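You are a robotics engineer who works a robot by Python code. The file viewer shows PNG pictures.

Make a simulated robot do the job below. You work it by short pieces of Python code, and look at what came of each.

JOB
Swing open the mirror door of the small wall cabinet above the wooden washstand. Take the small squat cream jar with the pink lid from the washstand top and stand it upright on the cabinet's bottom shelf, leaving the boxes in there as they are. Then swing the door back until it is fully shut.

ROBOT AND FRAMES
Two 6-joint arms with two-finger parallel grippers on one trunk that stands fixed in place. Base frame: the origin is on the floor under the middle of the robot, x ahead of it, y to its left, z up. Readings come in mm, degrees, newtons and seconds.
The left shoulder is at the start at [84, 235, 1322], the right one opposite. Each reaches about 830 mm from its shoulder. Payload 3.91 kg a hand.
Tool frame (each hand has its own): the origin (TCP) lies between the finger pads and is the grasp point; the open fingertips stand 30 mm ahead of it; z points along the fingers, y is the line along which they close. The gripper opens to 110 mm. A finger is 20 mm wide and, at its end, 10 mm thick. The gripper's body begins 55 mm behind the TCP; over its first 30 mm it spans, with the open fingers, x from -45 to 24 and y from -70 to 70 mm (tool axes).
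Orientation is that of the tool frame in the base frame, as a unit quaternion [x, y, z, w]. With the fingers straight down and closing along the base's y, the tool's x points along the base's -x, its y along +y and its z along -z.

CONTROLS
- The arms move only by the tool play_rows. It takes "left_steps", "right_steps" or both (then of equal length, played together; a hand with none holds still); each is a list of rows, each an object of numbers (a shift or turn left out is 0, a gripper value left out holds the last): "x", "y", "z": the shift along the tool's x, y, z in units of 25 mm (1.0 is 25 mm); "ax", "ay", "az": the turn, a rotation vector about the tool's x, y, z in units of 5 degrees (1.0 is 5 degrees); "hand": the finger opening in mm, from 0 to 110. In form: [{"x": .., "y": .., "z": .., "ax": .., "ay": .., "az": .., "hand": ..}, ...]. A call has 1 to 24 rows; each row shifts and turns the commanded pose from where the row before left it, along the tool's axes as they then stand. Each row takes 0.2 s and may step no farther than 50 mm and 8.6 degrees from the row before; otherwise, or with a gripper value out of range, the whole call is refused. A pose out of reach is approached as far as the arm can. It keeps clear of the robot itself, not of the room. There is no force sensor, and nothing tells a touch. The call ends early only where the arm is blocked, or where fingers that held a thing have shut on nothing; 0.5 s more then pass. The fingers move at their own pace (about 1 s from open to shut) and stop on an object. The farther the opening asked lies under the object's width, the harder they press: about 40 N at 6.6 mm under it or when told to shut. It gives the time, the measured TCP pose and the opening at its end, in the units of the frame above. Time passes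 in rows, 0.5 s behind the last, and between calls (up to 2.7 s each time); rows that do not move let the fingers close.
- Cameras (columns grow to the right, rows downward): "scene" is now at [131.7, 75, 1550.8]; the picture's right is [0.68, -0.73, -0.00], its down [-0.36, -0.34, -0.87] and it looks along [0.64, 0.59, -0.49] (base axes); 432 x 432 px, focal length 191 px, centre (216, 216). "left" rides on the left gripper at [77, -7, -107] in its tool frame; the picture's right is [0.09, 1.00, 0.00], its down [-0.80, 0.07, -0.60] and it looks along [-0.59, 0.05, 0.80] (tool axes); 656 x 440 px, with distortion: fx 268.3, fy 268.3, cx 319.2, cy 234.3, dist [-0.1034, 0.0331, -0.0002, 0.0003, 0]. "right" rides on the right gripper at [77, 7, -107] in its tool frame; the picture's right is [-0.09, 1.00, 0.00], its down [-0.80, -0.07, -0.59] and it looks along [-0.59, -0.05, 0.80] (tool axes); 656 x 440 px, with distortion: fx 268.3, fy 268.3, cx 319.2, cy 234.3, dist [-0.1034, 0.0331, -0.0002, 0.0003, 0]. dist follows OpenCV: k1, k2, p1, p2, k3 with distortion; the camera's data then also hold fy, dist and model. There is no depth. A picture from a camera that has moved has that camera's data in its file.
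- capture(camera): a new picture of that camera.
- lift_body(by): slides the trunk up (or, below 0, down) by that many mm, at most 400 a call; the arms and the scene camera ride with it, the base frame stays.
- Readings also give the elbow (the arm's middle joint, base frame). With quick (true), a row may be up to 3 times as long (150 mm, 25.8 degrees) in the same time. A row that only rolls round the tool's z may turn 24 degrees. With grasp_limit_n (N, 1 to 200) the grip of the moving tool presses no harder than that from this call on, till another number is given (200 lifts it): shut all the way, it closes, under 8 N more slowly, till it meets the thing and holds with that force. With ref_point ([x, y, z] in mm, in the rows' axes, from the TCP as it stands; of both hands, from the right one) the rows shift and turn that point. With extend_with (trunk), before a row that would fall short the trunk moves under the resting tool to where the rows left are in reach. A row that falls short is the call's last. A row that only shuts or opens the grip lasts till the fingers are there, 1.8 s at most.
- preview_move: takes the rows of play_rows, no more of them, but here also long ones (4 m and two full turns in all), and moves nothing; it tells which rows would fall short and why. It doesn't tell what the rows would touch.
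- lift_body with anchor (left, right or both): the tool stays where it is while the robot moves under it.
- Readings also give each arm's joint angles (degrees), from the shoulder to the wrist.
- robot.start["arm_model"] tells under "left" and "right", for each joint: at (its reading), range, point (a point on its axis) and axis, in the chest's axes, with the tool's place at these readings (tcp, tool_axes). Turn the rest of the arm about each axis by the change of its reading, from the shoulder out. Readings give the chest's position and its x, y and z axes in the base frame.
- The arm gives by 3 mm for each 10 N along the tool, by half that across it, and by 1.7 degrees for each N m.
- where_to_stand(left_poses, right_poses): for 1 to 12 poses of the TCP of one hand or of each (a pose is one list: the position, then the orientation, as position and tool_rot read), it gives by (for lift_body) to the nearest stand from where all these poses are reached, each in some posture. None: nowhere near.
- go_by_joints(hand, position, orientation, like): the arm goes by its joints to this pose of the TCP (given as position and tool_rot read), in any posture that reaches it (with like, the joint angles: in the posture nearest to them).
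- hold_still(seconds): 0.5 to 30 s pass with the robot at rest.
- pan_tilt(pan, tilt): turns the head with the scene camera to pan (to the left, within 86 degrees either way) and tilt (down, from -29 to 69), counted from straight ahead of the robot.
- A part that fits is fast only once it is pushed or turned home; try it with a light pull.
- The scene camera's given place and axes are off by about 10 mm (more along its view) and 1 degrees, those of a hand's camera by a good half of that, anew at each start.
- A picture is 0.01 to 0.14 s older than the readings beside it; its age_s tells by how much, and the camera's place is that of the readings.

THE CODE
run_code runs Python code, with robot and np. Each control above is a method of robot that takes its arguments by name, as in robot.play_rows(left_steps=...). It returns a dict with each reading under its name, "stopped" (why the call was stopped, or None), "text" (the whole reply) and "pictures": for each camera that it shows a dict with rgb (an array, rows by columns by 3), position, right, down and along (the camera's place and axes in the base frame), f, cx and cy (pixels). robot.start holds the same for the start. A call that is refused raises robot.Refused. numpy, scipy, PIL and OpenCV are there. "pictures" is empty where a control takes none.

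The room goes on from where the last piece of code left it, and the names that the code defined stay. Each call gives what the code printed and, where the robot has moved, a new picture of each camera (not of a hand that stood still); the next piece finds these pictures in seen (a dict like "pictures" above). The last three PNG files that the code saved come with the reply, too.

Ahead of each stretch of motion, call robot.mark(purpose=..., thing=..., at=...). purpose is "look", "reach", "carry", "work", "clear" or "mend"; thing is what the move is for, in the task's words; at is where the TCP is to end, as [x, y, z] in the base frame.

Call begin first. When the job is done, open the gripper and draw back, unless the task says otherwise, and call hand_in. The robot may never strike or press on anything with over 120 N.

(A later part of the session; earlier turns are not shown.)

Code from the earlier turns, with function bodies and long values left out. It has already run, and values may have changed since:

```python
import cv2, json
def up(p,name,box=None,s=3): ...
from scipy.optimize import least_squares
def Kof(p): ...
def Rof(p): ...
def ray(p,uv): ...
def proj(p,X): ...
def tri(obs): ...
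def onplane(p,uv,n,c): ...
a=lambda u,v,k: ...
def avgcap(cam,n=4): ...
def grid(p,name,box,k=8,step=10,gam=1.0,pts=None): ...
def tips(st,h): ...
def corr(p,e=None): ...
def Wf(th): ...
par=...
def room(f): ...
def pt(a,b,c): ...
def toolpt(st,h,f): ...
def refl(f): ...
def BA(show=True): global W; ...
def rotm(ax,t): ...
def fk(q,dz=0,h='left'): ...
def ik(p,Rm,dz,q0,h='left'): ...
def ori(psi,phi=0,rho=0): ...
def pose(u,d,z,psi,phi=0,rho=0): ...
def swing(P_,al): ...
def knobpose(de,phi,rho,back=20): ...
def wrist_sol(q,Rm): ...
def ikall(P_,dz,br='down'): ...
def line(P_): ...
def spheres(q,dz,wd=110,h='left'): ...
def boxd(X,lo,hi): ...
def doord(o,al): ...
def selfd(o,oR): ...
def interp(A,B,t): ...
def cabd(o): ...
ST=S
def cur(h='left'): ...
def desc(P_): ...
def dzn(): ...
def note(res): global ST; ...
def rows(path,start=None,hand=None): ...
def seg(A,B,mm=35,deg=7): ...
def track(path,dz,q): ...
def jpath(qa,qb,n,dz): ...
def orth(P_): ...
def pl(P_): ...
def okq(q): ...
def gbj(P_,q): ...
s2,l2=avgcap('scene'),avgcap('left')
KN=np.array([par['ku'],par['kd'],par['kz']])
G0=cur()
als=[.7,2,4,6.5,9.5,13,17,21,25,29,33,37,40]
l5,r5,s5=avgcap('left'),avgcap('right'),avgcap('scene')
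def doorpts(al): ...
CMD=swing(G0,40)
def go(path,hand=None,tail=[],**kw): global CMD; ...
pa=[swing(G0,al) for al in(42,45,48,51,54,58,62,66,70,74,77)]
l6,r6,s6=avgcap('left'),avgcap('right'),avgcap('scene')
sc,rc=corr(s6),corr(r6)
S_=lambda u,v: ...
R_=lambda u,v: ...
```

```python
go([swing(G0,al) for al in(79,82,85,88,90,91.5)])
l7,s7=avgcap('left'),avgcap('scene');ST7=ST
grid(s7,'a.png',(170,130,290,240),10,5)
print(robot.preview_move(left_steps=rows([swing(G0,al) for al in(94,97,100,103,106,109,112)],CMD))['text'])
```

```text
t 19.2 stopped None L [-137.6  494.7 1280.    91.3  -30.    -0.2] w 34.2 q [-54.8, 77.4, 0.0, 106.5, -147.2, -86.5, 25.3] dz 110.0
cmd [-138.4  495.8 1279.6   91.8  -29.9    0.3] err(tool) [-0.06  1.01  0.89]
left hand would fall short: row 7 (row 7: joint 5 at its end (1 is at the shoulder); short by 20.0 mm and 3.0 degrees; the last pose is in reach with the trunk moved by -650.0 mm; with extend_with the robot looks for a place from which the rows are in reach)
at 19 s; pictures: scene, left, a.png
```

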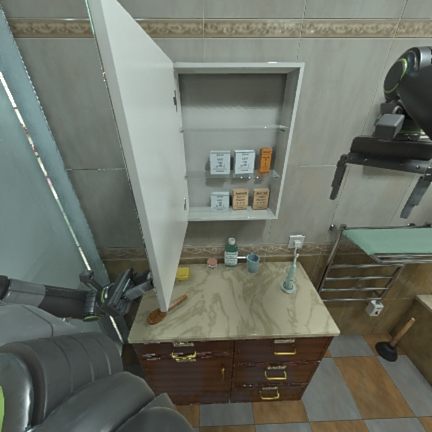

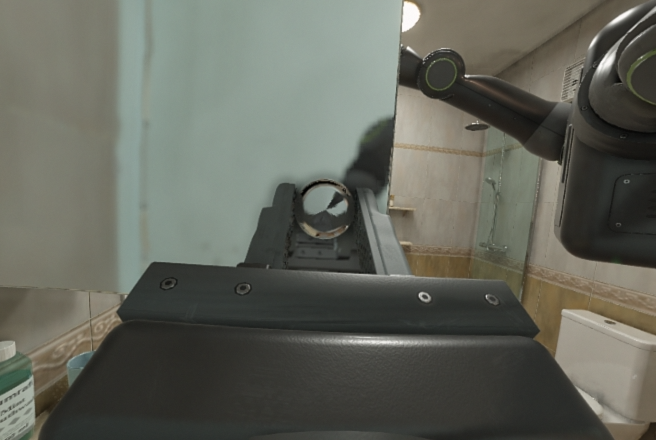

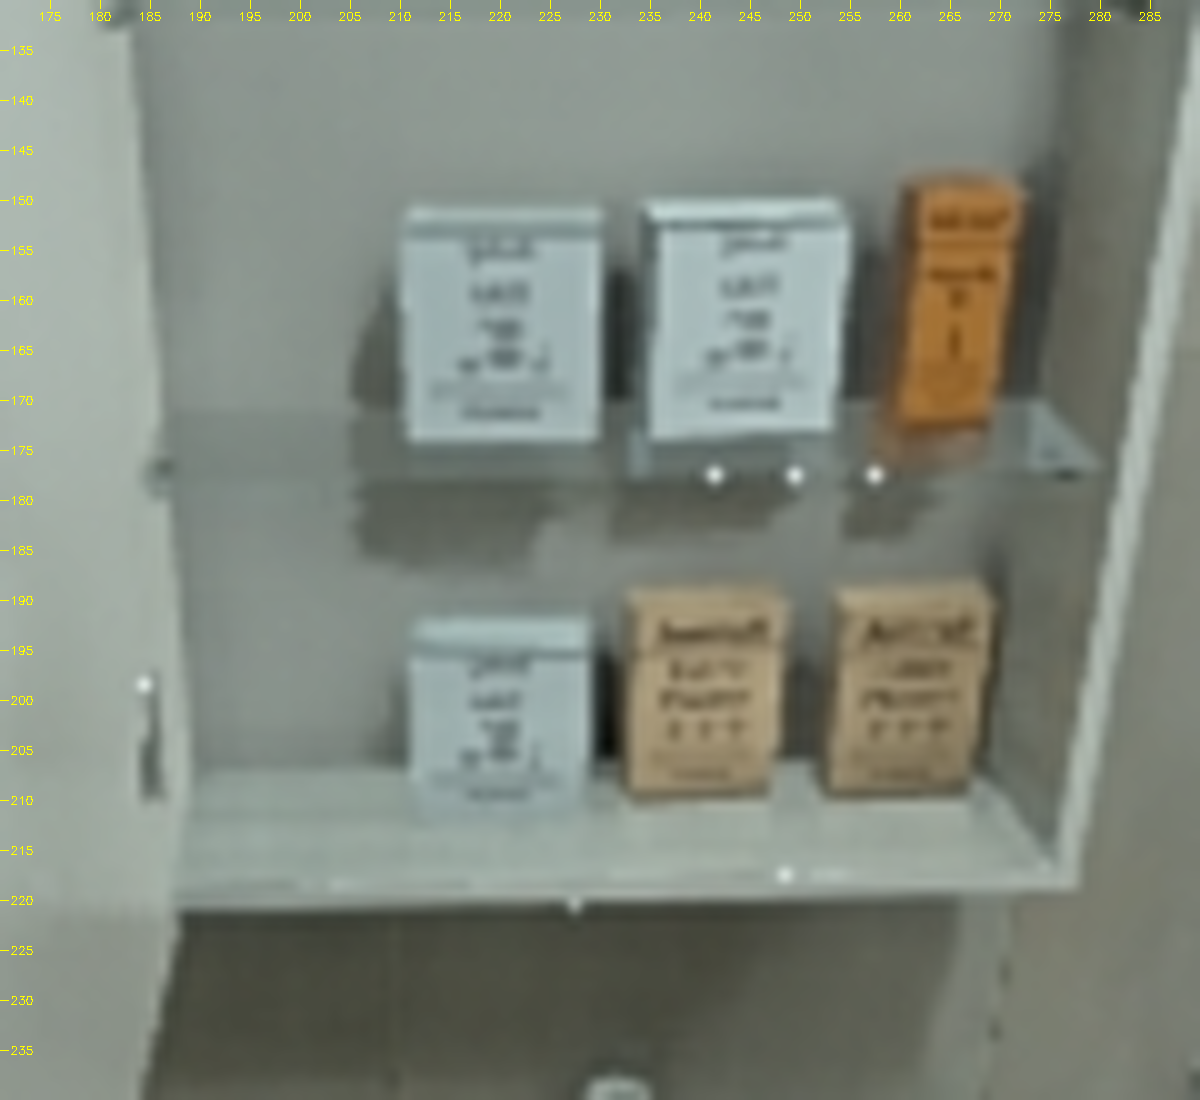

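```python
sc=corr(s7)
for nm,q in(('backL',(189.3,207)),('backR',(266,206)),('box1BL',(211.3,212)),('frontL',(187.5,218.3)),('frontR',(275.5,216.5))):print(nm,onplane(sc,q,[0,0,1],1234)@W)
def jarpose(u,d,z,psi,phi,back=14):
    Rm=ori(psi,phi);return W@np.array([u,d,z],float)-back*Rm[:,2],Rm
for psi in(-8,-15,-22):
  for dz in(-350,-275,-200):
    for d in(928,840):
      for q in ikall(jarpose(-20-(928-d)*np.tan(np.radians(psi)),d,1265,psi,22),dz):
        print(psi,dz,d,q.round(),[doord(spheres(q,dz,66),al)[:5].tolist() for al in(92,100,105)])
```

```text
backL [ -78.66  996.64 1234.  ]
backR [ 299.94  990.29 1234.  ]
box1BL [  29.33  940.   1234.  ]
frontL [ -76.38  886.08 1234.  ]
frontR [ 315.43  885.01 1234.  ]
-8 -350 928 [ 104.   51.    0.   32.  -15.  -75. -167.] [[45.0, 11.0, 20.0, -12.0, 17.0], [70.0, 44.0, 26.0, -8.0, 21.0], [89.0, 63.0, 29.0, -7.0, 23.0]]
-8 -350 840 [  92.   52.    0.   65.  -10. -100. -167.] [[98.0, 25.0, 36.0, 4.0, 33.0], [113.0, 58.0, 54.0, 19.0, 49.0], [126.0, 78.0, 64.0, 28.0, 58.0]]
-8 -275 928 [  84.   55.    0.   53.   -5.  -83. -162.] [[52.0, -1.0, 21.0, -12.0, 18.0], [66.0, 28.0, 26.0, -8.0, 21.0], [79.0, 46.0, 29.0, -7.0, 23.0]]
-8 -275 840 [  77.   56.    0.   79.   -2. -103. -159.] [[86.0, 5.0, 36.0, 4.0, 33.0], [92.0, 36.0, 54.0, 19.0, 49.0], [101.0, 56.0, 64.0, 28.0, 58.0]]
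-8 -200 928 [  69.   57.    0.   66.    1.  -84. -154.] [[35.0, -21.0, 21.0, -12.0, 18.0], [44.0, 6.0, 26.0, -8.0, 21.0], [53.0, 23.0, 29.0, -7.0, 23.0]]
-8 -200 840 [  63.   58.    0.   89.    4. -102. -149.] [[50.0, -20.0, 36.0, 4.0, 33.0], [56.0, 12.0, 54.0, 19.0, 49.0], [68.0, 29.0, 64.0, 28.0, 58.0]]
-15 -350 840 [ 94.  47.   0.  61. 160.  99.  17.] [[102.0, 52.0, 61.0, 26.0, 56.0], [124.0, 86.0, 77.0, 42.0, 71.0], [139.0, 106.0, 87.0, 51.0, 80.0]]
-15 -350 840 [  94.   47.    0.   61.  -20.  -99. -163.] [[102.0, 52.0, 60.0, 26.0, 56.0], [124.0, 86.0, 77.0, 42.0, 71.0], [139.0, 106.0, 87.0, 51.0, 80.0]]
-15 -275 928 [  87.   52.    0.   50.  -14.  -83. -157.] [[51.0, 16.0, 34.0, -1.0, 29.0], [70.0, 46.0, 39.0, 3.0, 33.0], [86.0, 64.0, 41.0, 5.0, 34.0]]
-15 -275 840 [  79.   50.    0.   76.  -13. -104. -158.] [[88.0, 35.0, 60.0, 26.0, 56.0], [103.0, 68.0, 77.0, 42.0, 71.0], [116.0, 86.0, 86.0, 50.0, 80.0]]
-15 -200 928 [  72.   54.    0.   63.   -8.  -86. -151.] [[32.0, -4.0, 34.0, -1.0, 29.0], [49.0, 25.0, 39.0, 3.0, 33.0], [61.0, 43.0, 41.0, 5.0, 34.0]]
-15 -200 840 [  66.   52.    0.   86.   -8. -105. -150.] [[51.0, 14.0, 60.0, 26.0, 56.0], [65.0, 43.0, 77.0, 42.0, 71.0], [85.0, 62.0, 86.0, 50.0, 80.0]]
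-22 -350 840 [ 97.  43.   0.  55. 150.  98.  21.] [[106.0, 77.0, 85.0, 49.0, 79.0], [133.0, 111.0, 101.0, 65.0, 94.0], [152.0, 132.0, 109.0, 74.0, 102.0]]
-22 -350 840 [  97.   43.    0.   55.  -30.  -98. -159.] [[106.0, 77.0, 85.0, 49.0, 79.0], [133.0, 111.0, 101.0, 65.0, 94.0], [152.0, 132.0, 109.0, 74.0, 102.0]]
-22 -275 928 [ 90.  49.   0.  44. 156.  83.  28.] [[48.0, 32.0, 46.0, 11.0, 40.0], [74.0, 63.0, 51.0, 15.0, 44.0], [93.0, 81.0, 52.0, 17.0, 45.0]]
-22 -275 928 [  90.   49.    0.   44.  -24.  -83. -152.] [[48.0, 32.0, 46.0, 11.0, 40.0], [74.0, 63.0, 51.0, 15.0, 44.0], [93.0, 81.0, 52.0, 17.0, 45.0]]
-22 -275 840 [ 82.  45.   0.  70. 156. 103.  24.] [[90.0, 63.0, 85.0, 49.0, 79.0], [115.0, 95.0, 101.0, 65.0, 94.0], [132.0, 115.0, 109.0, 74.0, 102.0]]
-22 -275 840 [  82.   45.    0.   70.  -24. -103. -156.] [[90.0, 63.0, 85.0, 49.0, 79.0], [115.0, 95.0, 101.0, 65.0, 94.0], [132.0, 115.0, 109.0, 74.0, 102.0]]
-22 -200 928 [ 75.  50.   0.  58. 163.  87.  32.] [[29.0, 15.0, 46.0, 11.0, 40.0], [54.0, 43.0, 51.0, 15.0, 44.0], [71.0, 61.0, 52.0, 17.0, 45.0]]
-22 -200 928 [  75.   50.    0.   58.  -17.  -87. -148.] [[29.0, 15.0, 46.0, 11.0, 40.0], [54.0, 43.0, 51.0, 15.0, 44.0], [71.0, 61.0, 52.0, 17.0, 45.0]]
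-22 -200 840 [ 69.  47.   0.  81. 160. 105.  31.] [[52.0, 43.0, 85.0, 49.0, 79.0], [75.0, 75.0, 101.0, 65.0, 94.0], [100.0, 93.0, 109.0, 74.0, 102.0]]
-22 -200 840 [  69.   47.    0.   81.  -20. -105. -149.] [[52.0, 43.0, 85.0, 49.0, 79.0], [75.0, 75.0, 101.0, 65.0, 94.0], [100.0, 93.0, 109.0, 74.0, 102.0]]
at 19 s; pictures: none, as the robot has not moved
```

```python
go([swing(G0,al) for al in(93,95,97,98.5,100)])
def cntd(o): return (boxd(o[:,:3],[par['cl'],par['cf']-10,0],[par['cr'],1030,par['cz']])-o[:,3])
def spline(wps,n):
    from scipy.interpolate import PchipInterpolator
    w=np.array(wps,float);dl=np.maximum(np.linalg.norm(np.diff(w[:,:3],axis=0),axis=1)/35,np.linalg.norm(np.diff(w[:,3:],axis=0),axis=1)/7)
    t=np.r_[0,np.cumsum(dl)];n=n or int(np.ceil(t[-1]));f=PchipInterpolator(t,w)
    return [pose(*f(x)) for x in np.linspace(0,t[-1],n+1)[1:]]
def check(pa,dz,q,al=100,wd=80,pr=True):
    for P_,(q,e) in zip(pa,track(pa,dz,q)):
        o=spheres(q,dz,wd);c=cntd(o)
        if pr:print(desc(P_).round(),q.round(),round(e,1),'door',doord(o,al),'cnt',c[o[:,4]<3].min().round(),c.min().round(),'umin',(o[:,0]-o[:,3]).min().round())
    return q
RET=(CMD[0]-40*CMD[1][:,2],CMD[1])
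q=check([RET],110,ST['left_joint angles'],wd=60)
w0=desc(RET)-[0,0,170,0,0,0]
wps=[w0,(-130,610,1060,68,-10,0),(-30,760,1050,28,12,0),(24,875,1050,2,22,0)]
pa=spline(wps,0);q=check([pose(*w0)]+pa,-60,q)
print();q=check([pose(24,875,910,2,22),pose(28,975,866,2,22),pose(28,950,920,0,22),pose(25,850,1000,-8,22),pose(20,805,1120,-18,22),pose(20,810,1280,-20,22),pose(-15,915,1275,-20,22)],-200,q)
print(robot.preview_move(left_steps=rows([RET],CMD))['text'])
```

```text
t 20.5 stopped None L [-191.4  506.9 1280.8   99.9  -30.    -0.2] w 34.2 q [-55.2, 79.6, 0.0, 94.5, -151.2, -101.1, 34.7] dz 110.0
cmd [-192.9  507.  1279.6  100.3  -29.9    0.3] err(tool) [ 0.32 -0.12  1.84]
[-227.  513. 1260.  100.  -30.    0.] [ -49.   73.    0.   83. -156. -106.   44.] 0.0 door [142. 197. 115. 100. 192.  41.] cnt 290.0 290.0 umin -495.0
[-227.  513. 1090.  100.  -30.    0.] [ -49.   73.    0.   83. -156. -106.   44.] 0.0 door [142. 221. 198. 190. 220. 121.] cnt 129.0 129.0 umin -495.0
[-208.  529. 1083.   94.  -26.    0.] [ -49.   74.    0.   86. -154.  -98.   40.] 0.0 door [141. 216. 191. 181. 203. 122.] cnt 129.0 129.0 umin -494.0
[-190.  546. 1076.   88.  -22.    0.] [ -50.   75.    0.   88. -151.  -90.   36.] 0.0 door [139. 209. 183. 172. 184. 127.] cnt 130.0 130.0 umin -493.0
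[-172.  564. 1070.   83.  -19.    0.] [ -50.   76.    0.   91. -147.  -81.   33.] 0.0 door [137. 201. 174. 164. 165. 133.] cnt 132.0 132.0 umin -492.0
[-154.  582. 1065.   77.  -15.    0.] [ -50.   77.    0.   95. -142.  -72.   28.] 0.0 door [134. 191. 164. 157. 144. 140.] cnt 137.0 137.0 umin -490.0
[-137.  601. 1061.   71.  -12.    0.] [ -49.   79.    0.   98. -136.  -64.   23.] 0.0 door [131. 178. 154. 150. 123. 145.] cnt 144.0 144.0 umin -487.0
[-121.  621. 1059.   65.   -8.    0.] [ -48.   80.    0.  101. -128.  -55.   17.] 0.0 door [127. 164. 144. 145. 101. 148.] cnt 153.0 153.0 umin -483.0
[-105.  642. 1056.   59.   -4.   -0.] [ -46.   81.    0.  104. -119.  -46.    9.] 0.0 door [123. 148. 134. 142.  81. 152.] cnt 161.0 161.0 umin -478.0
[ -89.  664. 1054.   53.   -1.    0.] [ -41.   80.    0.  107. -107.  -37.   -1.] 0.0 door [119. 134. 125. 139.  63. 155.] cnt 168.0 166.0 umin -474.0
[ -74.  687. 1053.   47.    2.    0.] [-36.  78.   0. 109. -90. -29. -18.] 0.0 door [115. 119. 118. 136.  50. 156.] cnt 173.0 169.0 umin -468.0
[ -59.  710. 1051.   40.    6.   -0.] [-28.  75.   0. 109. -62. -23. -46.] 0.0 door [110. 106. 108. 133.  43. 154.] cnt 178.0 172.0 umin -458.0
[ -44.  735. 1050.   34.    9.   -0.] [-20.  70.   0. 109. -29. -24. -80.] 0.0 door [101.  94.  94. 130.  38. 153.] cnt 183.0 176.0 umin -440.0
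[ -30.  760. 1050.   28.   12.   -0.] [ -11.   65.    0.  107.   -8.  -31. -105.] 0.0 door [ 90.  87.  85. 127.  34. 151.] cnt 188.0 179.0 umin -413.0
[ -16.  787. 1050.   22.   15.    0.] [  -2.   59.    0.  104.    0.  -40. -117.] 0.0 door [ 79.  85.  80. 123.  36. 149.] cnt 193.0 183.0 umin -376.0
[  -2.  815. 1050.   15.   17.    0.] [   7.   54.    0.   99.    2.  -48. -124.] 0.0 door [ 68.  85.  83. 121.  44. 149.] cnt 194.0 187.0 umin -332.0
[  11.  844. 1050.    9.   20.   -0.] [  15.   49.    0.   92.   -1.  -54. -128.] 0.0 door [ 59.  90.  92. 122.  55. 150.] cnt 175.0 175.0 umin -283.0
[  24.  875. 1050.    2.   22.    0.] [  24.   44.    0.   83.   -5.  -59. -130.] 0.0 door [ 49.  97. 107. 124.  67. 152.] cnt 168.0 168.0 umin -233.0

[ 24. 875. 910.   2.  22.   0.] [  24.   44.    0.   83.   -5.  -59. -130.] 0.0 door [155. 228. 220. 259. 176. 288.] cnt 43.0 43.0 umin -233.0
[ 28. 975. 866.   2.  22.   0.] [  41.   41.    0.   42.  -10.  -32. -133.] 0.0 door [138. 219. 255. 305. 217. 339.] cnt 22.0 9.0 umin -172.0
[ 28. 950. 920.   0.  22.   0.] [  37.   43.    0.   60.   -6.  -48. -134.] 0.0 door [139. 215. 210. 250. 165. 282.] cnt 59.0 59.0 umin -178.0
[  25.  850. 1000.   -8.   22.   -0.] [  31.   46.    0.   92.   -8.  -81. -130.] 0.0 door [144. 173. 166. 177. 113. 204.] cnt 55.0 55.0 umin -210.0
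[  20.  805. 1120.  -18.   22.   -0.] [  45.   47.    0.   99.  -13. -104. -136.] 0.0 door [119. 119. 111.  87.  92. 105.] cnt 90.0 90.0 umin -171.0
[  20.  810. 1280.  -20.   22.   -0.] [  69.   47.    0.   85.  -18. -109. -151.] 0.0 door [ 73.  69. 101.  65.  94.  38.] cnt 202.0 202.0 umin -167.0
[ -15.  915. 1275.  -20.   22.   -0.] [  75.   51.    0.   59.  -15.  -87. -149.] 0.0 door [51. 38. 48. 12. 41. 14.] cnt 237.0 237.0 umin -166.0
every row is in reach
at 20 s; pictures: scene, left
```

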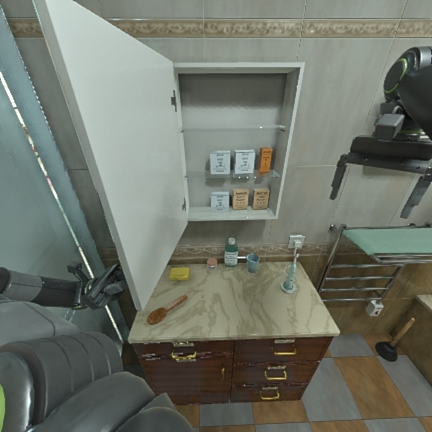

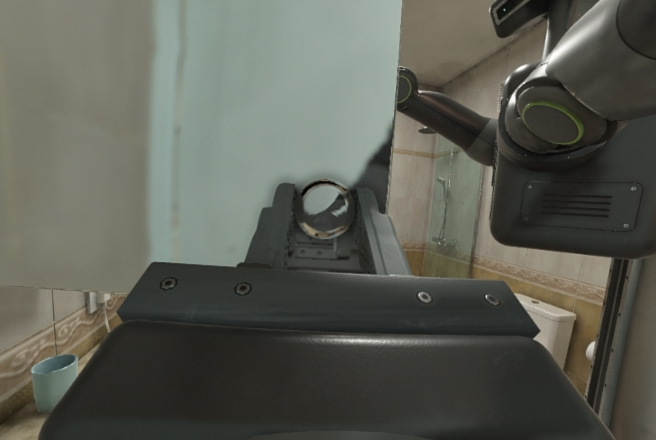

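```python
GOPEN=CMD
robot.mark(purpose='clear',thing='mirror door knob',at=RET[0].tolist())
go([CMD]+seg(CMD,RET,mm=20),hand=64)
l8,s8=avgcap('left'),avgcap('scene');ST8=ST
kb=swing((W@KN,np.eye(3)),100)[0]
grid(l8,'a.png',(220,110,420,270),5,10,pts=proj(corr(l8),[kb]))
```

```text
t 22.7 stopped None L [-227.2  512.2 1261.2  100.2  -29.9    0.2] w 64.4 q [-50.7, 73.8, 0.0, 84.9, -155.4, -106.1, 41.6] dz 111.3
cmd [-227.   513.2 1259.7  100.3  -29.9    0.3] err(tool) [1.34 1.05 0.72]
at 23 s; pictures: scene, left, a.png
```

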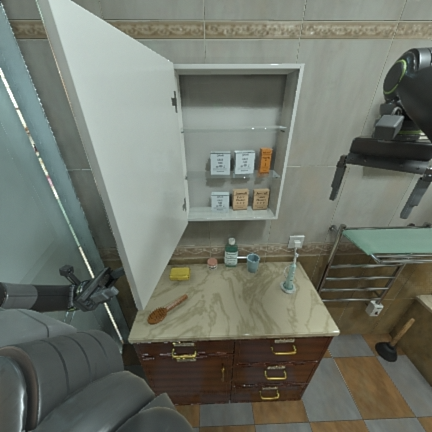

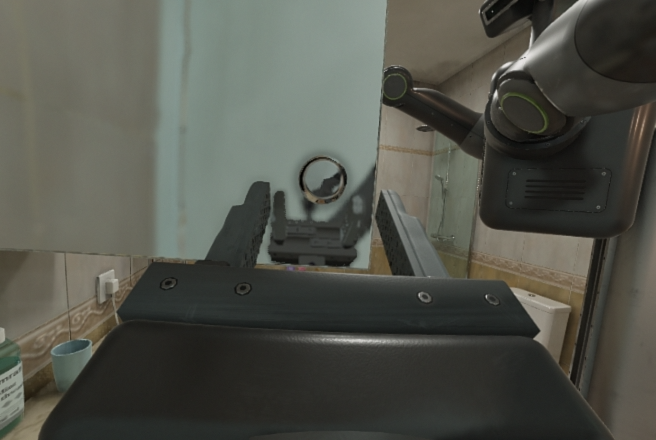

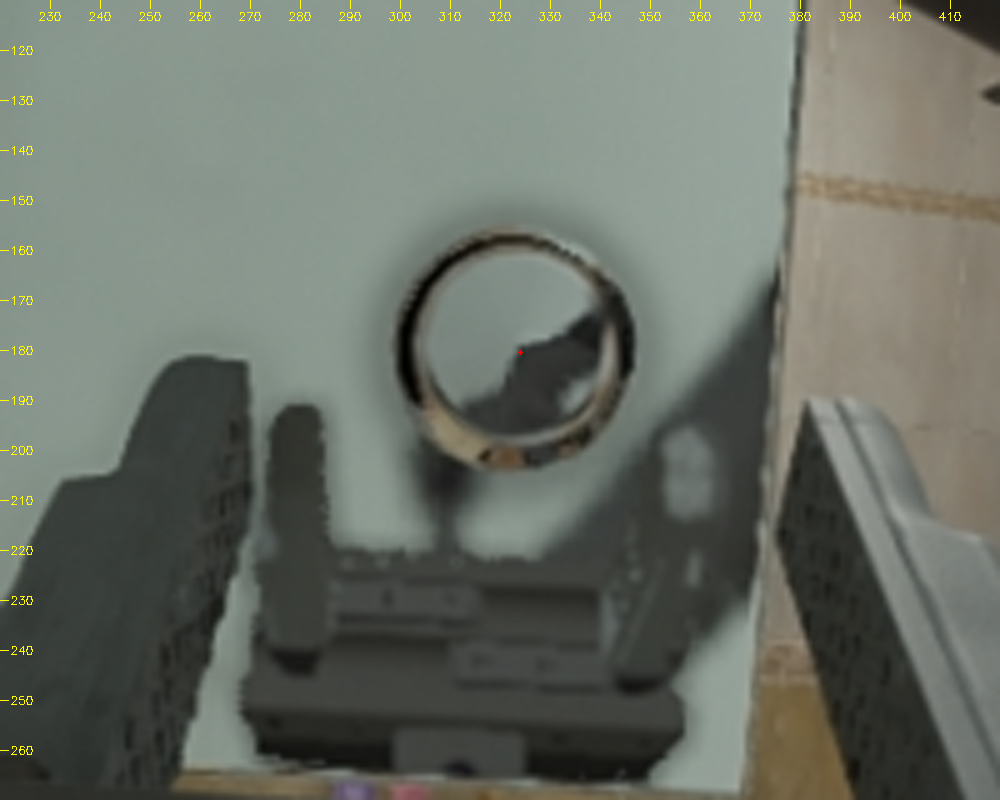

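```python
def lift(by):
    global CMD
    z0=ST['chest position'][2];note(robot.lift_body(by=by));CMD=(CMD[0]+[0,0,by],CMD[1]);print('cmd',desc(CMD))
robot.mark(purpose='reach',thing='cream jar with the pink lid',at=(W@[28,975,866]).tolist())
lift(-190)
wps=[desc(CMD),(-130,610,1045,68,-10,0),(-30,760,1035,28,12,0),(26,885,1035,2,22,0)]
pa=spline(wps,0);q=check(pa[::2],dzn(),ST['left_joint angles'])
pv=robot.preview_move(left_steps=rows(pa,CMD))['text'];print(pv)
if pv.startswith('every'): go(pa,hand=84)
l9,s9,r9=avgcap('left'),avgcap('scene'),avgcap('right');ST9=ST
```

```text
t 25.5 stopped None L [-226.2  511.3 1073.5  100.2  -29.9    0.2] w 64.4 q [-50.7, 73.9, 0.0, 84.8, -155.4, -106.1, 41.6] dz -78.8
cmd [-227.   513.2 1069.7  100.3  -29.9    0.3]
[-208.  529. 1064.   94.  -26.    0.] [ -49.   74.    0.   86. -154.  -98.   40.] 0.0 door [141. 222. 205. 197. 213. 141.] cnt 112.0 112.0 umin -494.0
[-172.  564. 1054.   83.  -19.    0.] [ -50.   77.    0.   92. -146.  -81.   32.] 0.0 door [136. 206. 188. 179. 174. 150.] cnt 116.0 116.0 umin -491.0
[-137.  601. 1046.   71.  -12.    0.] [ -50.   80.    0.   98. -134.  -64.   22.] 0.0 door [129. 183. 168. 165. 133. 160.] cnt 129.0 129.0 umin -485.0
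[-105.  642. 1042.   59.   -4.   -0.] [ -47.   82.    0.  105. -117.  -48.    8.] 0.0 door [121. 154. 148. 157.  93. 167.] cnt 146.0 146.0 umin -477.0
[ -74.  686. 1038.   47.    2.    0.] [-36.  80.   0. 109. -88. -30. -18.] 0.0 door [114. 128. 132. 151.  65. 171.] cnt 158.0 154.0 umin -467.0
[ -45.  734. 1035.   34.    9.   -0.] [-20.  71.   0. 110. -29. -24. -79.] 0.0 door [103. 108. 109. 145.  53. 168.] cnt 168.0 161.0 umin -441.0
[ -16.  788. 1035.   22.   15.    0.] [  -2.   60.    0.  104.    1.  -40. -118.] 0.0 door [ 86. 100.  94. 138.  50. 164.] cnt 178.0 168.0 umin -376.0
[  12.  851. 1035.    9.   20.   -0.] [  16.   49.    0.   91.   -0.  -54. -129.] 0.0 door [ 69. 105. 104. 136.  65. 165.] cnt 159.0 159.0 umin -279.0
every row is in reach
t 29.7 stopped None L [  24.8  883.8 1034.7    2.1   22.1   -0. ] w 84.1 q [24.4, 45.3, 0.0, 82.7, -3.9, -58.6, -129.9] dz -79.3
cmd [  26.  885. 1035.    2.   22.    0.] err(tool) [-0.75 -1.19 -1.05]
at 30 s; pictures: scene, right, left
```

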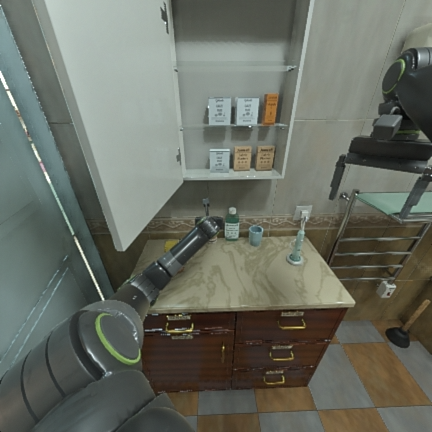

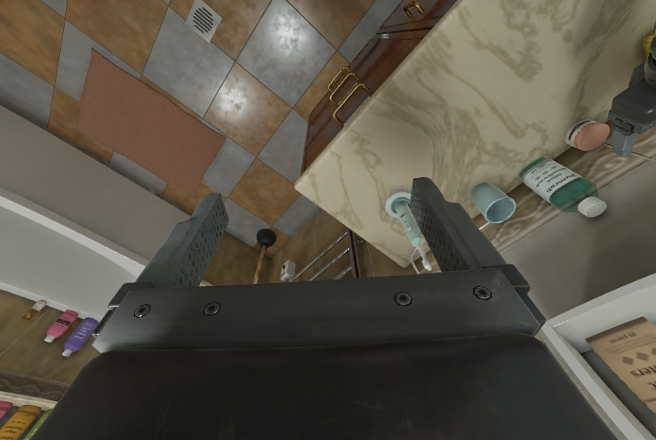

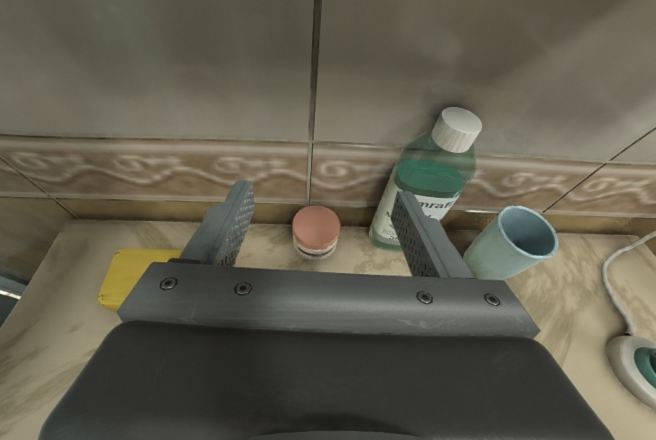

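```python
lift(-125)
l10,s10,r10=avgcap('left'),avgcap('scene'),avgcap('right');ST10=ST
grid(l9,'a.png',(270,130,370,270),8,10);grid(l10,'b.png',(250,10,390,200),6,10);grid(s10,'c.png',(160,60,310,170),8,10)
```

```text
t 31.7 stopped None L [ 22.9 884.5 910.2   2.1  22.1  -0. ] w 84.1 q [24.4, 45.4, 0.0, 82.6, -3.9, -58.5, -129.9] dz -203.5
cmd [ 26. 885. 910.   2.  22.   0.]
at 32 s; pictures: scene, right, left, a.png, b.png, c.png
```

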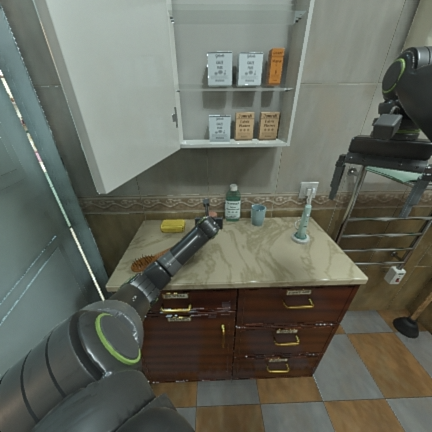

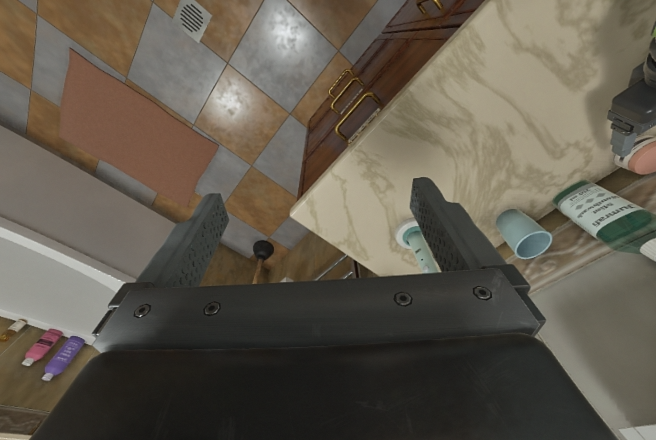

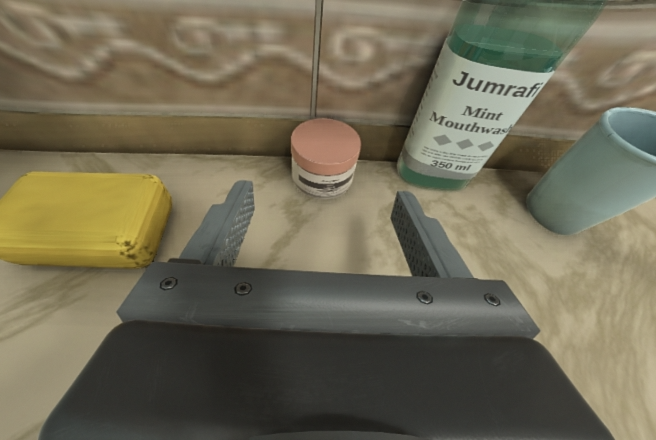

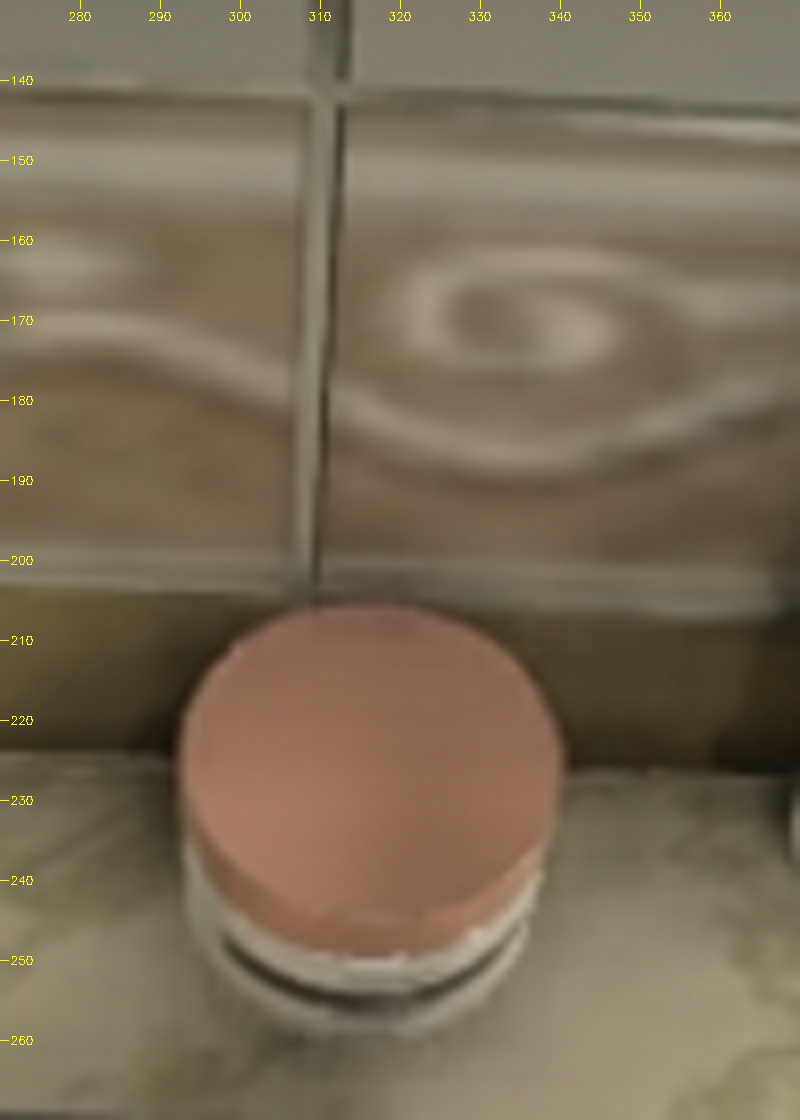

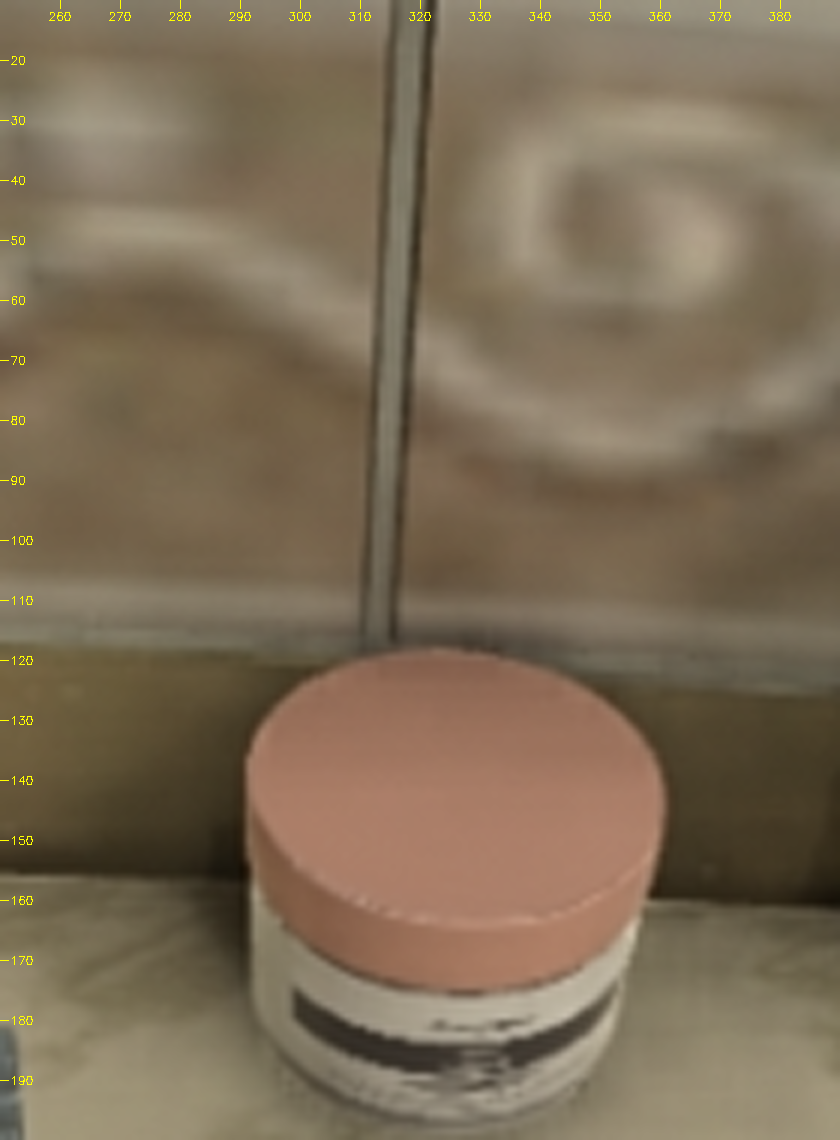

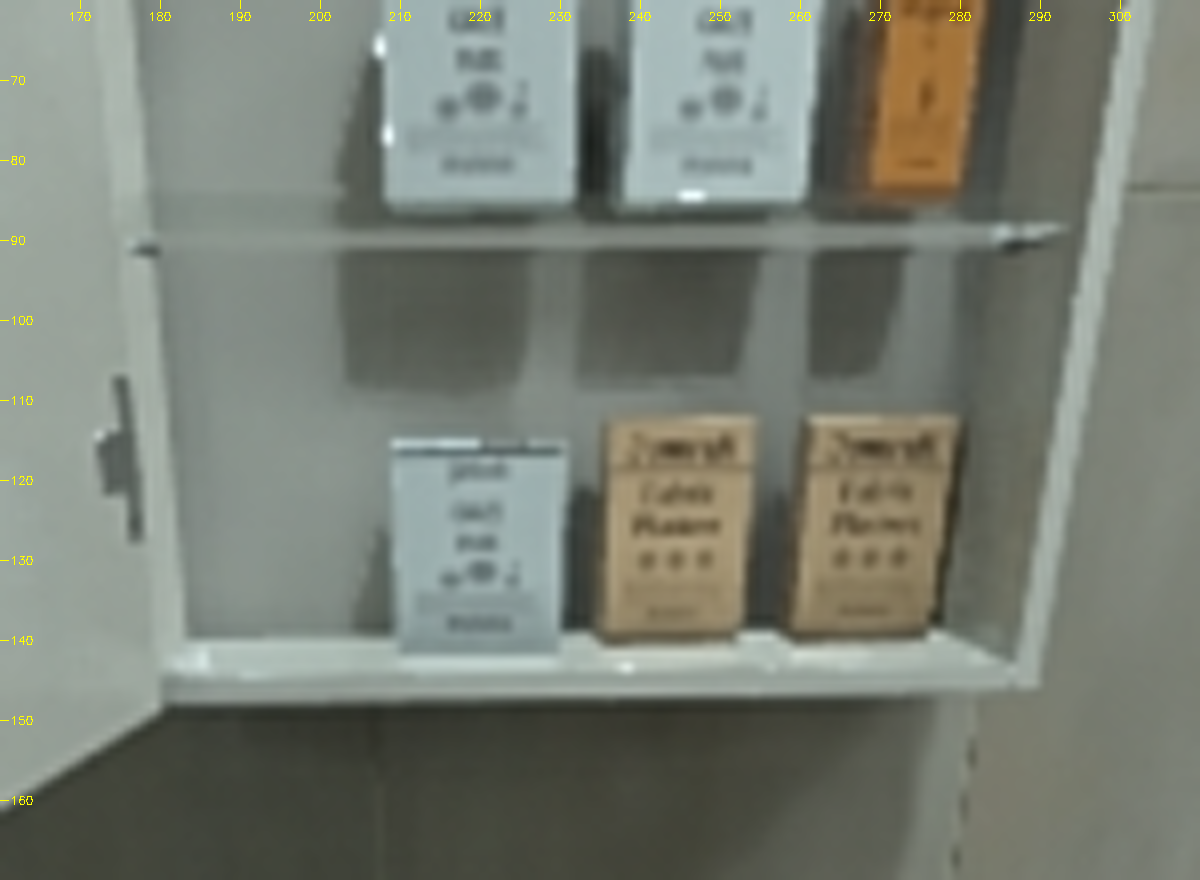

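```python
A9=lambda u,v:a(u,v,8)+[270,130];A10=lambda u,v:a(u,v,6)+[250,10]
c9,c10=corr(l9),corr(l10)
rim=[(c9,A9(*q)) for q in((178,760),(370,602),(565,765),(370,919),(235,648),(510,655))]+[(c10,A10(*q)) for q in((246,770),(440,647),(667,805),(470,924),(362,901),(320,675),(590,692),(570,912))]
def res(x): return [np.linalg.norm((onplane(p,q,[0,0,1],x[2])@W)[:2]-x[:2])-x[3] for p,q in rim]
o=least_squares(res,[28,988,878,29]);print(o.x,o.fun);J=o.x
for p,q in((c9,A9(370,1037)),(c10,A10(450,1124)),(c10,A10(465,993))):print(onplane(p,q,W[:,1],J[1]-J[3]+2)@W)
print('wall',tri([(c9,A9(575,330)),(c10,A10(700,248))])[0]@W)
# counter level by matching the marble between the two views
def ortho(p,z,us,ds):
    U,D=np.meshgrid(us,ds);X=np.c_[U.ravel(),D.ravel(),np.full(U.size,z)]@W.T;uv=proj(p,X).reshape(*U.shape,2).astype(np.float32)-.5
    return cv2.remap(p['rgb'],uv[...,0],uv[...,1],cv2.INTER_LINEAR)
def hp(im):
    g=im.astype(np.float32).mean(2);g=cv2.GaussianBlur(g,(0,0),2)-cv2.GaussianBlur(g,(0,0),8);return (g-g.mean())/g.std()
for z in range(826,850,2):
    us,ds=np.arange(-70,-8.),np.arange(955,1005.);u2,d2=np.arange(-25,75.),np.arange(895,950.)
    print(z,round(float((hp(ortho(c9,z,us,ds))*hp(ortho(c10,z,us,ds))).mean()),2),round(float((hp(ortho(corr(l2),z,u2,d2))*hp(ortho(c10,z,u2,d2))).mean()),2))
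print('back edge',[onplane(p,q,[0,0,1],836)@W for p,q in((c9,A9(60,751)),(c10,A10(60,875)))])
```

```text
[ 28.41 994.05 878.18  29.25] [ 0.22 -0.12  0.18 -0.54 -0.45 -0.01  0.25  0.6  -0.01  0.08 -0.13 -0.06 -0.43  0.42]
[ 30.33 966.8  836.65]
[ 30.32 966.8  835.37]
[ 29.97 966.8  863.47]
wall [  53.82 1027.67  935.44]
826 0.19 0.29
828 0.28 0.34
830 0.37 0.38
832 0.4 0.43
834 0.36 0.47
836 0.35 0.49
838 0.33 0.51
840 0.31 0.53
842 0.28 0.55
844 0.26 0.57
846 0.24 0.58
848 0.22 0.58
back edge [array([ -23.66, 1020.98,  836.  ]), array([ -34.14, 1017.09,  836.  ])]
at 32 s; pictures: none, as the robot has not moved
```

```python
CMD=cur()
JG=jarpose(28.6,993.5,859.5,2,22,15)
robot.mark(purpose='reach',thing='cream jar with the pink lid',at=JG[0].tolist())
pa=[interp(CMD,JG,t) for t in(.2,.45,.68,.85,.95,1)]
pv=robot.preview_move(left_steps=rows(pa,CMD))['text'];print(pv)
go(pa)
l11=avgcap('left');ST11=ST
def circ(u,d,z,r,n=24): return np.array([[u+r*np.cos(t),d+r*np.sin(t),z] for t in np.linspace(0,2*np.pi,n,endpoint=False)])@W.T
grid(l11,'a.png',(200,120,450,290),5,10,pts=proj(corr(l11),circ(*J)))
```

```text
every row is in reach
t 33.4 stopped None L [ 29.2 979.2 865.1   2.1  22.1  -0. ] w 84.1 q [40.5, 41.3, 0.0, 43.9, -8.7, -33.6, -133.4] dz -204.8
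cmd [ 28.1 979.6 865.1   2.   22.    0. ] err(tool) [-0.16  1.09 -0.34]
at 33 s; pictures: scene, left, a.png
```

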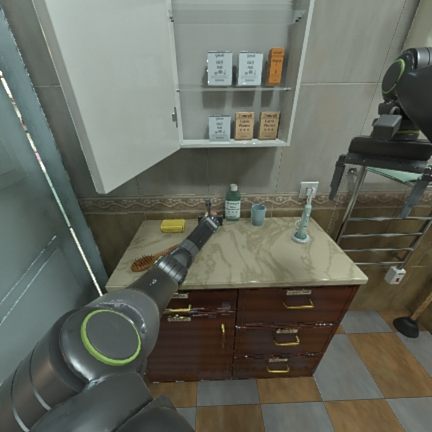

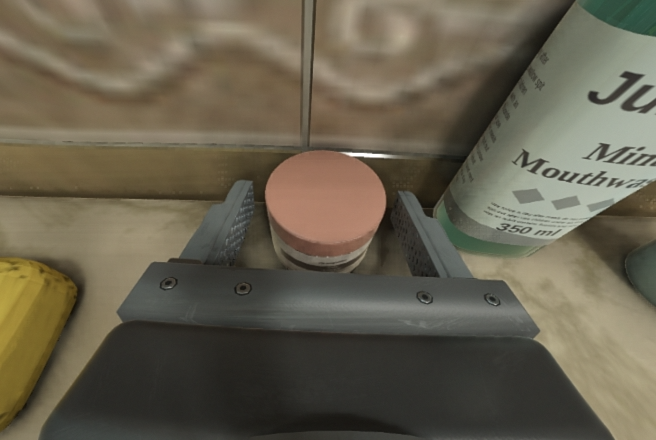

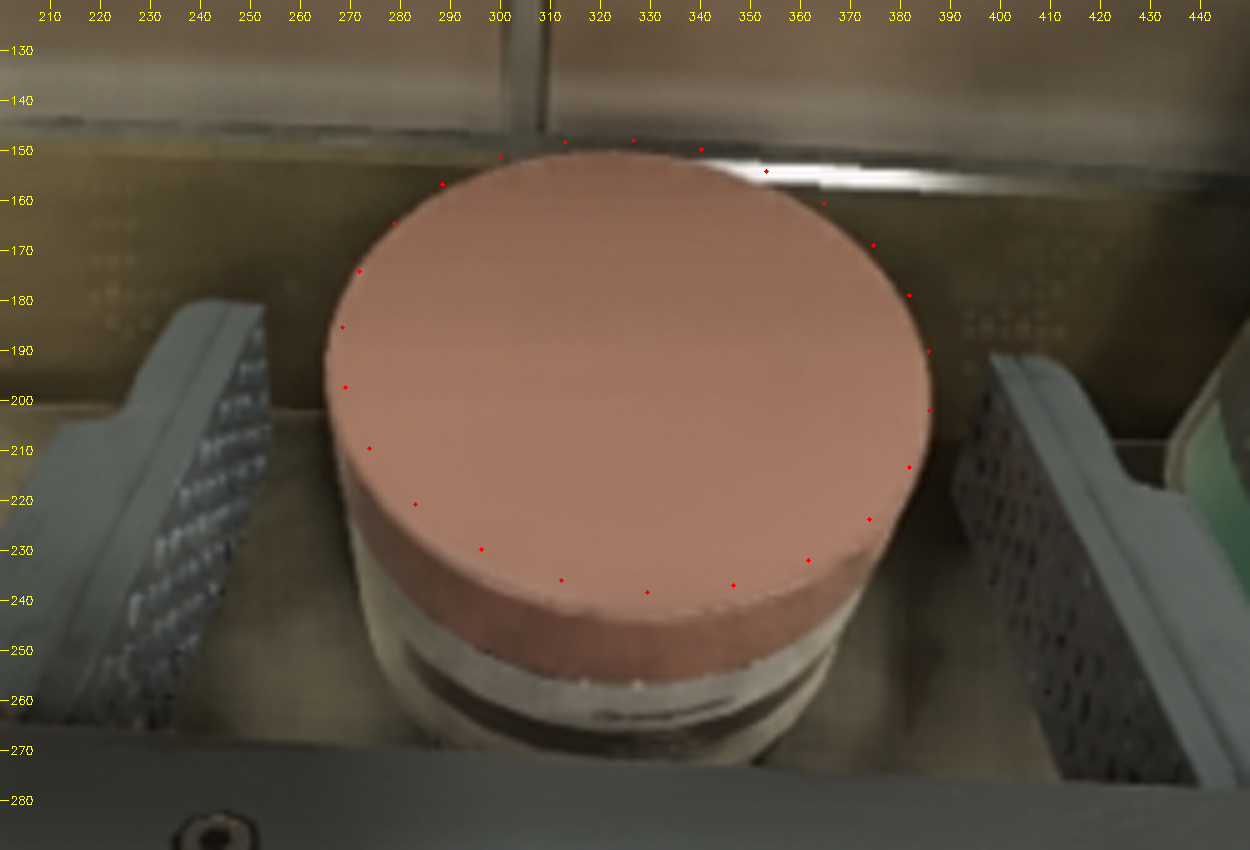

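```python
note(robot.play_rows(left_steps=[{'hand':0}],grasp_limit_n=20))
l12=avgcap('left');ST12=ST;GJ=cur()
grid(l12,'a.png',(200,120,450,290),5,10,pts=proj(corr(l12),circ(*J)))
c=desc(CMD)
pa=[pose(*(c+[0,-1,6,0,0,0])),pose(*(c+[0,-6,22,0,0,0]))]+spline([c+[0,-6,22,0,0,0],(26,930,960,-2,22,0),(22,845,1080,-12,22,0),(19,815,1190,-18,22,0),(17,815,1282,-18,22,0)],0)
q=check(pa,dzn(),ST['left_joint angles'],wd=58)
print(robot.preview_move(left_steps=rows(pa+[pose(-18,915,1265,-18,22)],CMD))['text'])
```

```text
t 35.9 stopped None L [ 29.  980.  863.9   2.   22.2   0.1] w 55.7 q [40.4, 41.4, 0.0, 44.3, -8.4, -34.0, -133.7] dz -204.8
[ 28. 979. 871.   2.  22.   0.] [  42.   41.    0.   42.   -9.  -33. -134.] 0.0 door [140. 218. 250. 300. 212. 336.] cnt 27.0 14.0 umin -171.0
[ 28. 974. 887.   2.  22.   0.] [  41.   42.    0.   47.   -6.  -37. -135.] 0.0 door [140. 219. 236. 284. 197. 320.] cnt 43.0 30.0 umin -172.0
[ 27. 957. 916.   1.  22.   0.] [  38.   44.    0.   57.   -5.  -46. -135.] 0.0 door [141. 217. 211. 253. 168. 288.] cnt 58.0 58.0 umin -176.0
[ 26. 939. 945.  -1.  22.  -0.] [  37.   45.    0.   66.   -4.  -54. -134.] 0.0 door [140. 198. 189. 224. 142. 258.] cnt 58.0 58.0 umin -187.0
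[ 26. 921. 973.  -3.  22.   0.] [  36.   46.    0.   73.   -4.  -62. -134.] 0.0 door [139. 179. 170. 197. 120. 229.] cnt 60.0 60.0 umin -195.0
[  25.  900. 1000.   -5.   22.    0.] [  36.   47.    0.   80.   -4.  -70. -133.] 0.0 door [137. 163. 154. 173. 103. 203.] cnt 63.0 63.0 umin -199.0
[  24.  878. 1027.   -8.   22.   -0.] [  37.   48.    0.   86.   -5.  -79. -133.] 0.0 door [135. 149. 143. 150.  90. 180.] cnt 66.0 66.0 umin -200.0
[  23.  858. 1054.  -10.   22.    0.] [  38.   48.    0.   90.   -6.  -86. -133.] 0.0 door [131. 136. 133. 127.  82. 157.] cnt 71.0 71.0 umin -196.0
[  22.  844. 1083.  -12.   22.    0.] [  41.   49.    0.   93.   -7.  -92. -134.] 0.0 door [125. 124. 118. 105.  80. 133.] cnt 80.0 80.0 umin -188.0
[  21.  831. 1115.  -14.   22.   -0.] [  45.   49.    0.   94.   -9.  -98. -136.] 0.0 door [119. 111. 106.  84.  84. 111.] cnt 93.0 93.0 umin -176.0
[  20.  821. 1148.  -17.   22.   -0.] [  49.   49.    0.   95.  -11. -103. -139.] 0.0 door [111. 100.  98.  68.  87.  88.] cnt 109.0 109.0 umin -170.0
[  19.  815. 1181.  -18.   22.   -0.] [  54.   49.    0.   94.  -12. -106. -142.] 0.0 door [102.  90.  96.  60.  89.  64.] cnt 129.0 129.0 umin -169.0
[  18.  815. 1214.  -18.   22.   -0.] [  59.   49.    0.   91.  -13. -107. -145.] 0.0 door [91. 77. 95. 59. 89. 48.] cnt 152.0 152.0 umin -168.0
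[  18.  815. 1248.  -18.   22.   -0.] [  64.   49.    0.   88.  -14. -107. -149.] 0.0 door [81. 68. 95. 59. 88. 45.] cnt 176.0 176.0 umin -168.0
[  17.  815. 1282.  -18.   22.   -0.] [  70.   49.    0.   84.  -15. -107. -152.] 0.0 door [72. 62. 94. 58. 87. 44.] cnt 203.0 203.0 umin -167.0
every row is in reach
at 36 s; pictures: scene, left, a.png
```

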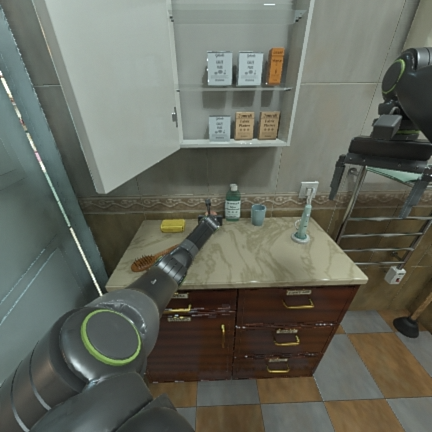

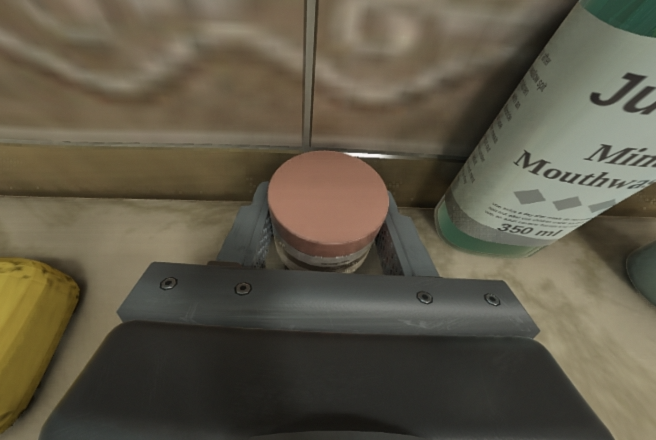

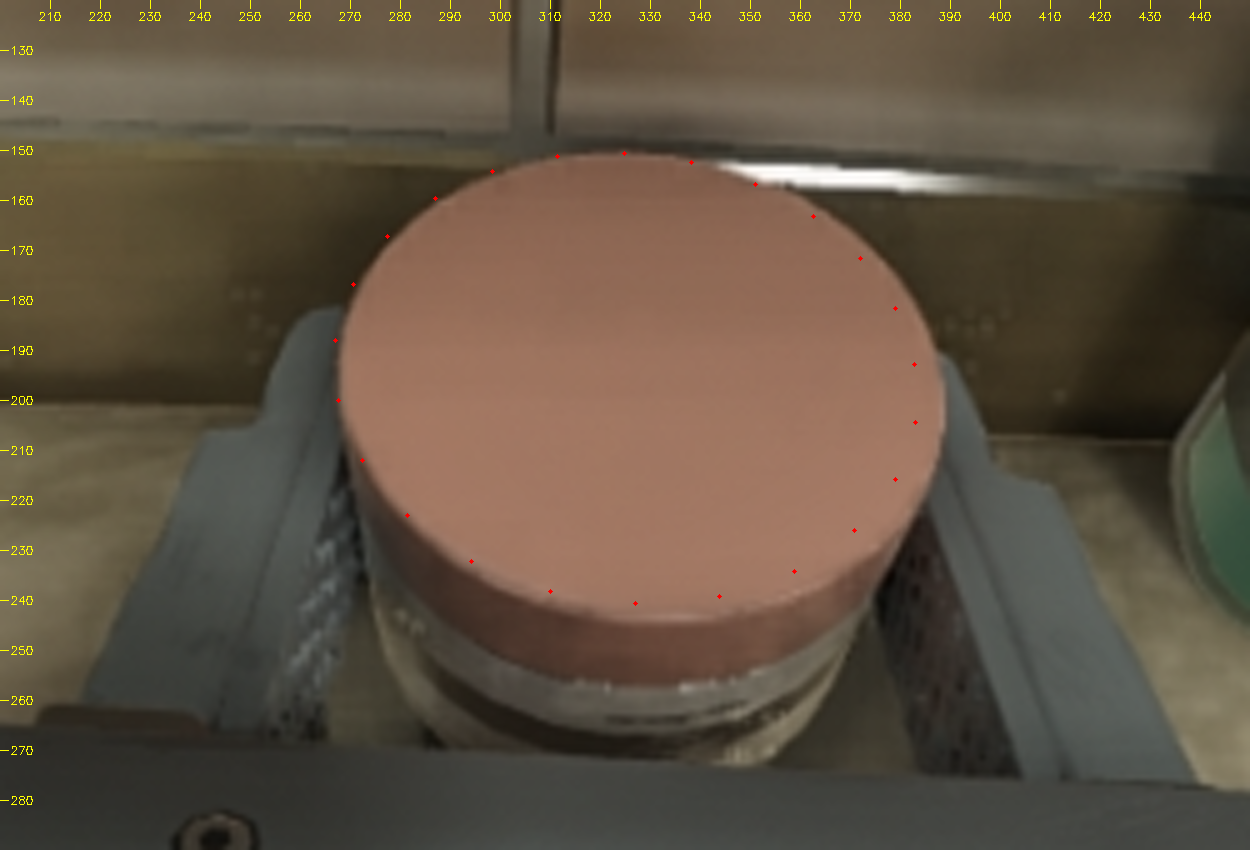

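```python
robot.mark(purpose='carry',thing='cream jar with the pink lid',at=(W@[-18,915,1263]).tolist())
go(pa)
l13,s13,r13=avgcap('left'),avgcap('scene'),avgcap('right');ST13=ST
grid(l13,'a.png',(150,0,560,290),3,20);grid(s13,'b.png',(140,60,290,190),7,10)
```

```text
t 39.8 stopped None L [  16.7  813.1 1281.5  -18.3   21.8   -0.2] w 55.7 q [69.5, 49.1, 0.0, 87.0, -15.2, -109.2, -151.9] dz -204.7
cmd [  17.  815. 1282.  -18.   22.   -0.] err(tool) [-1.11 -0.91 -1.43]
at 40 s; pictures: scene, left, a.png, b.png
```

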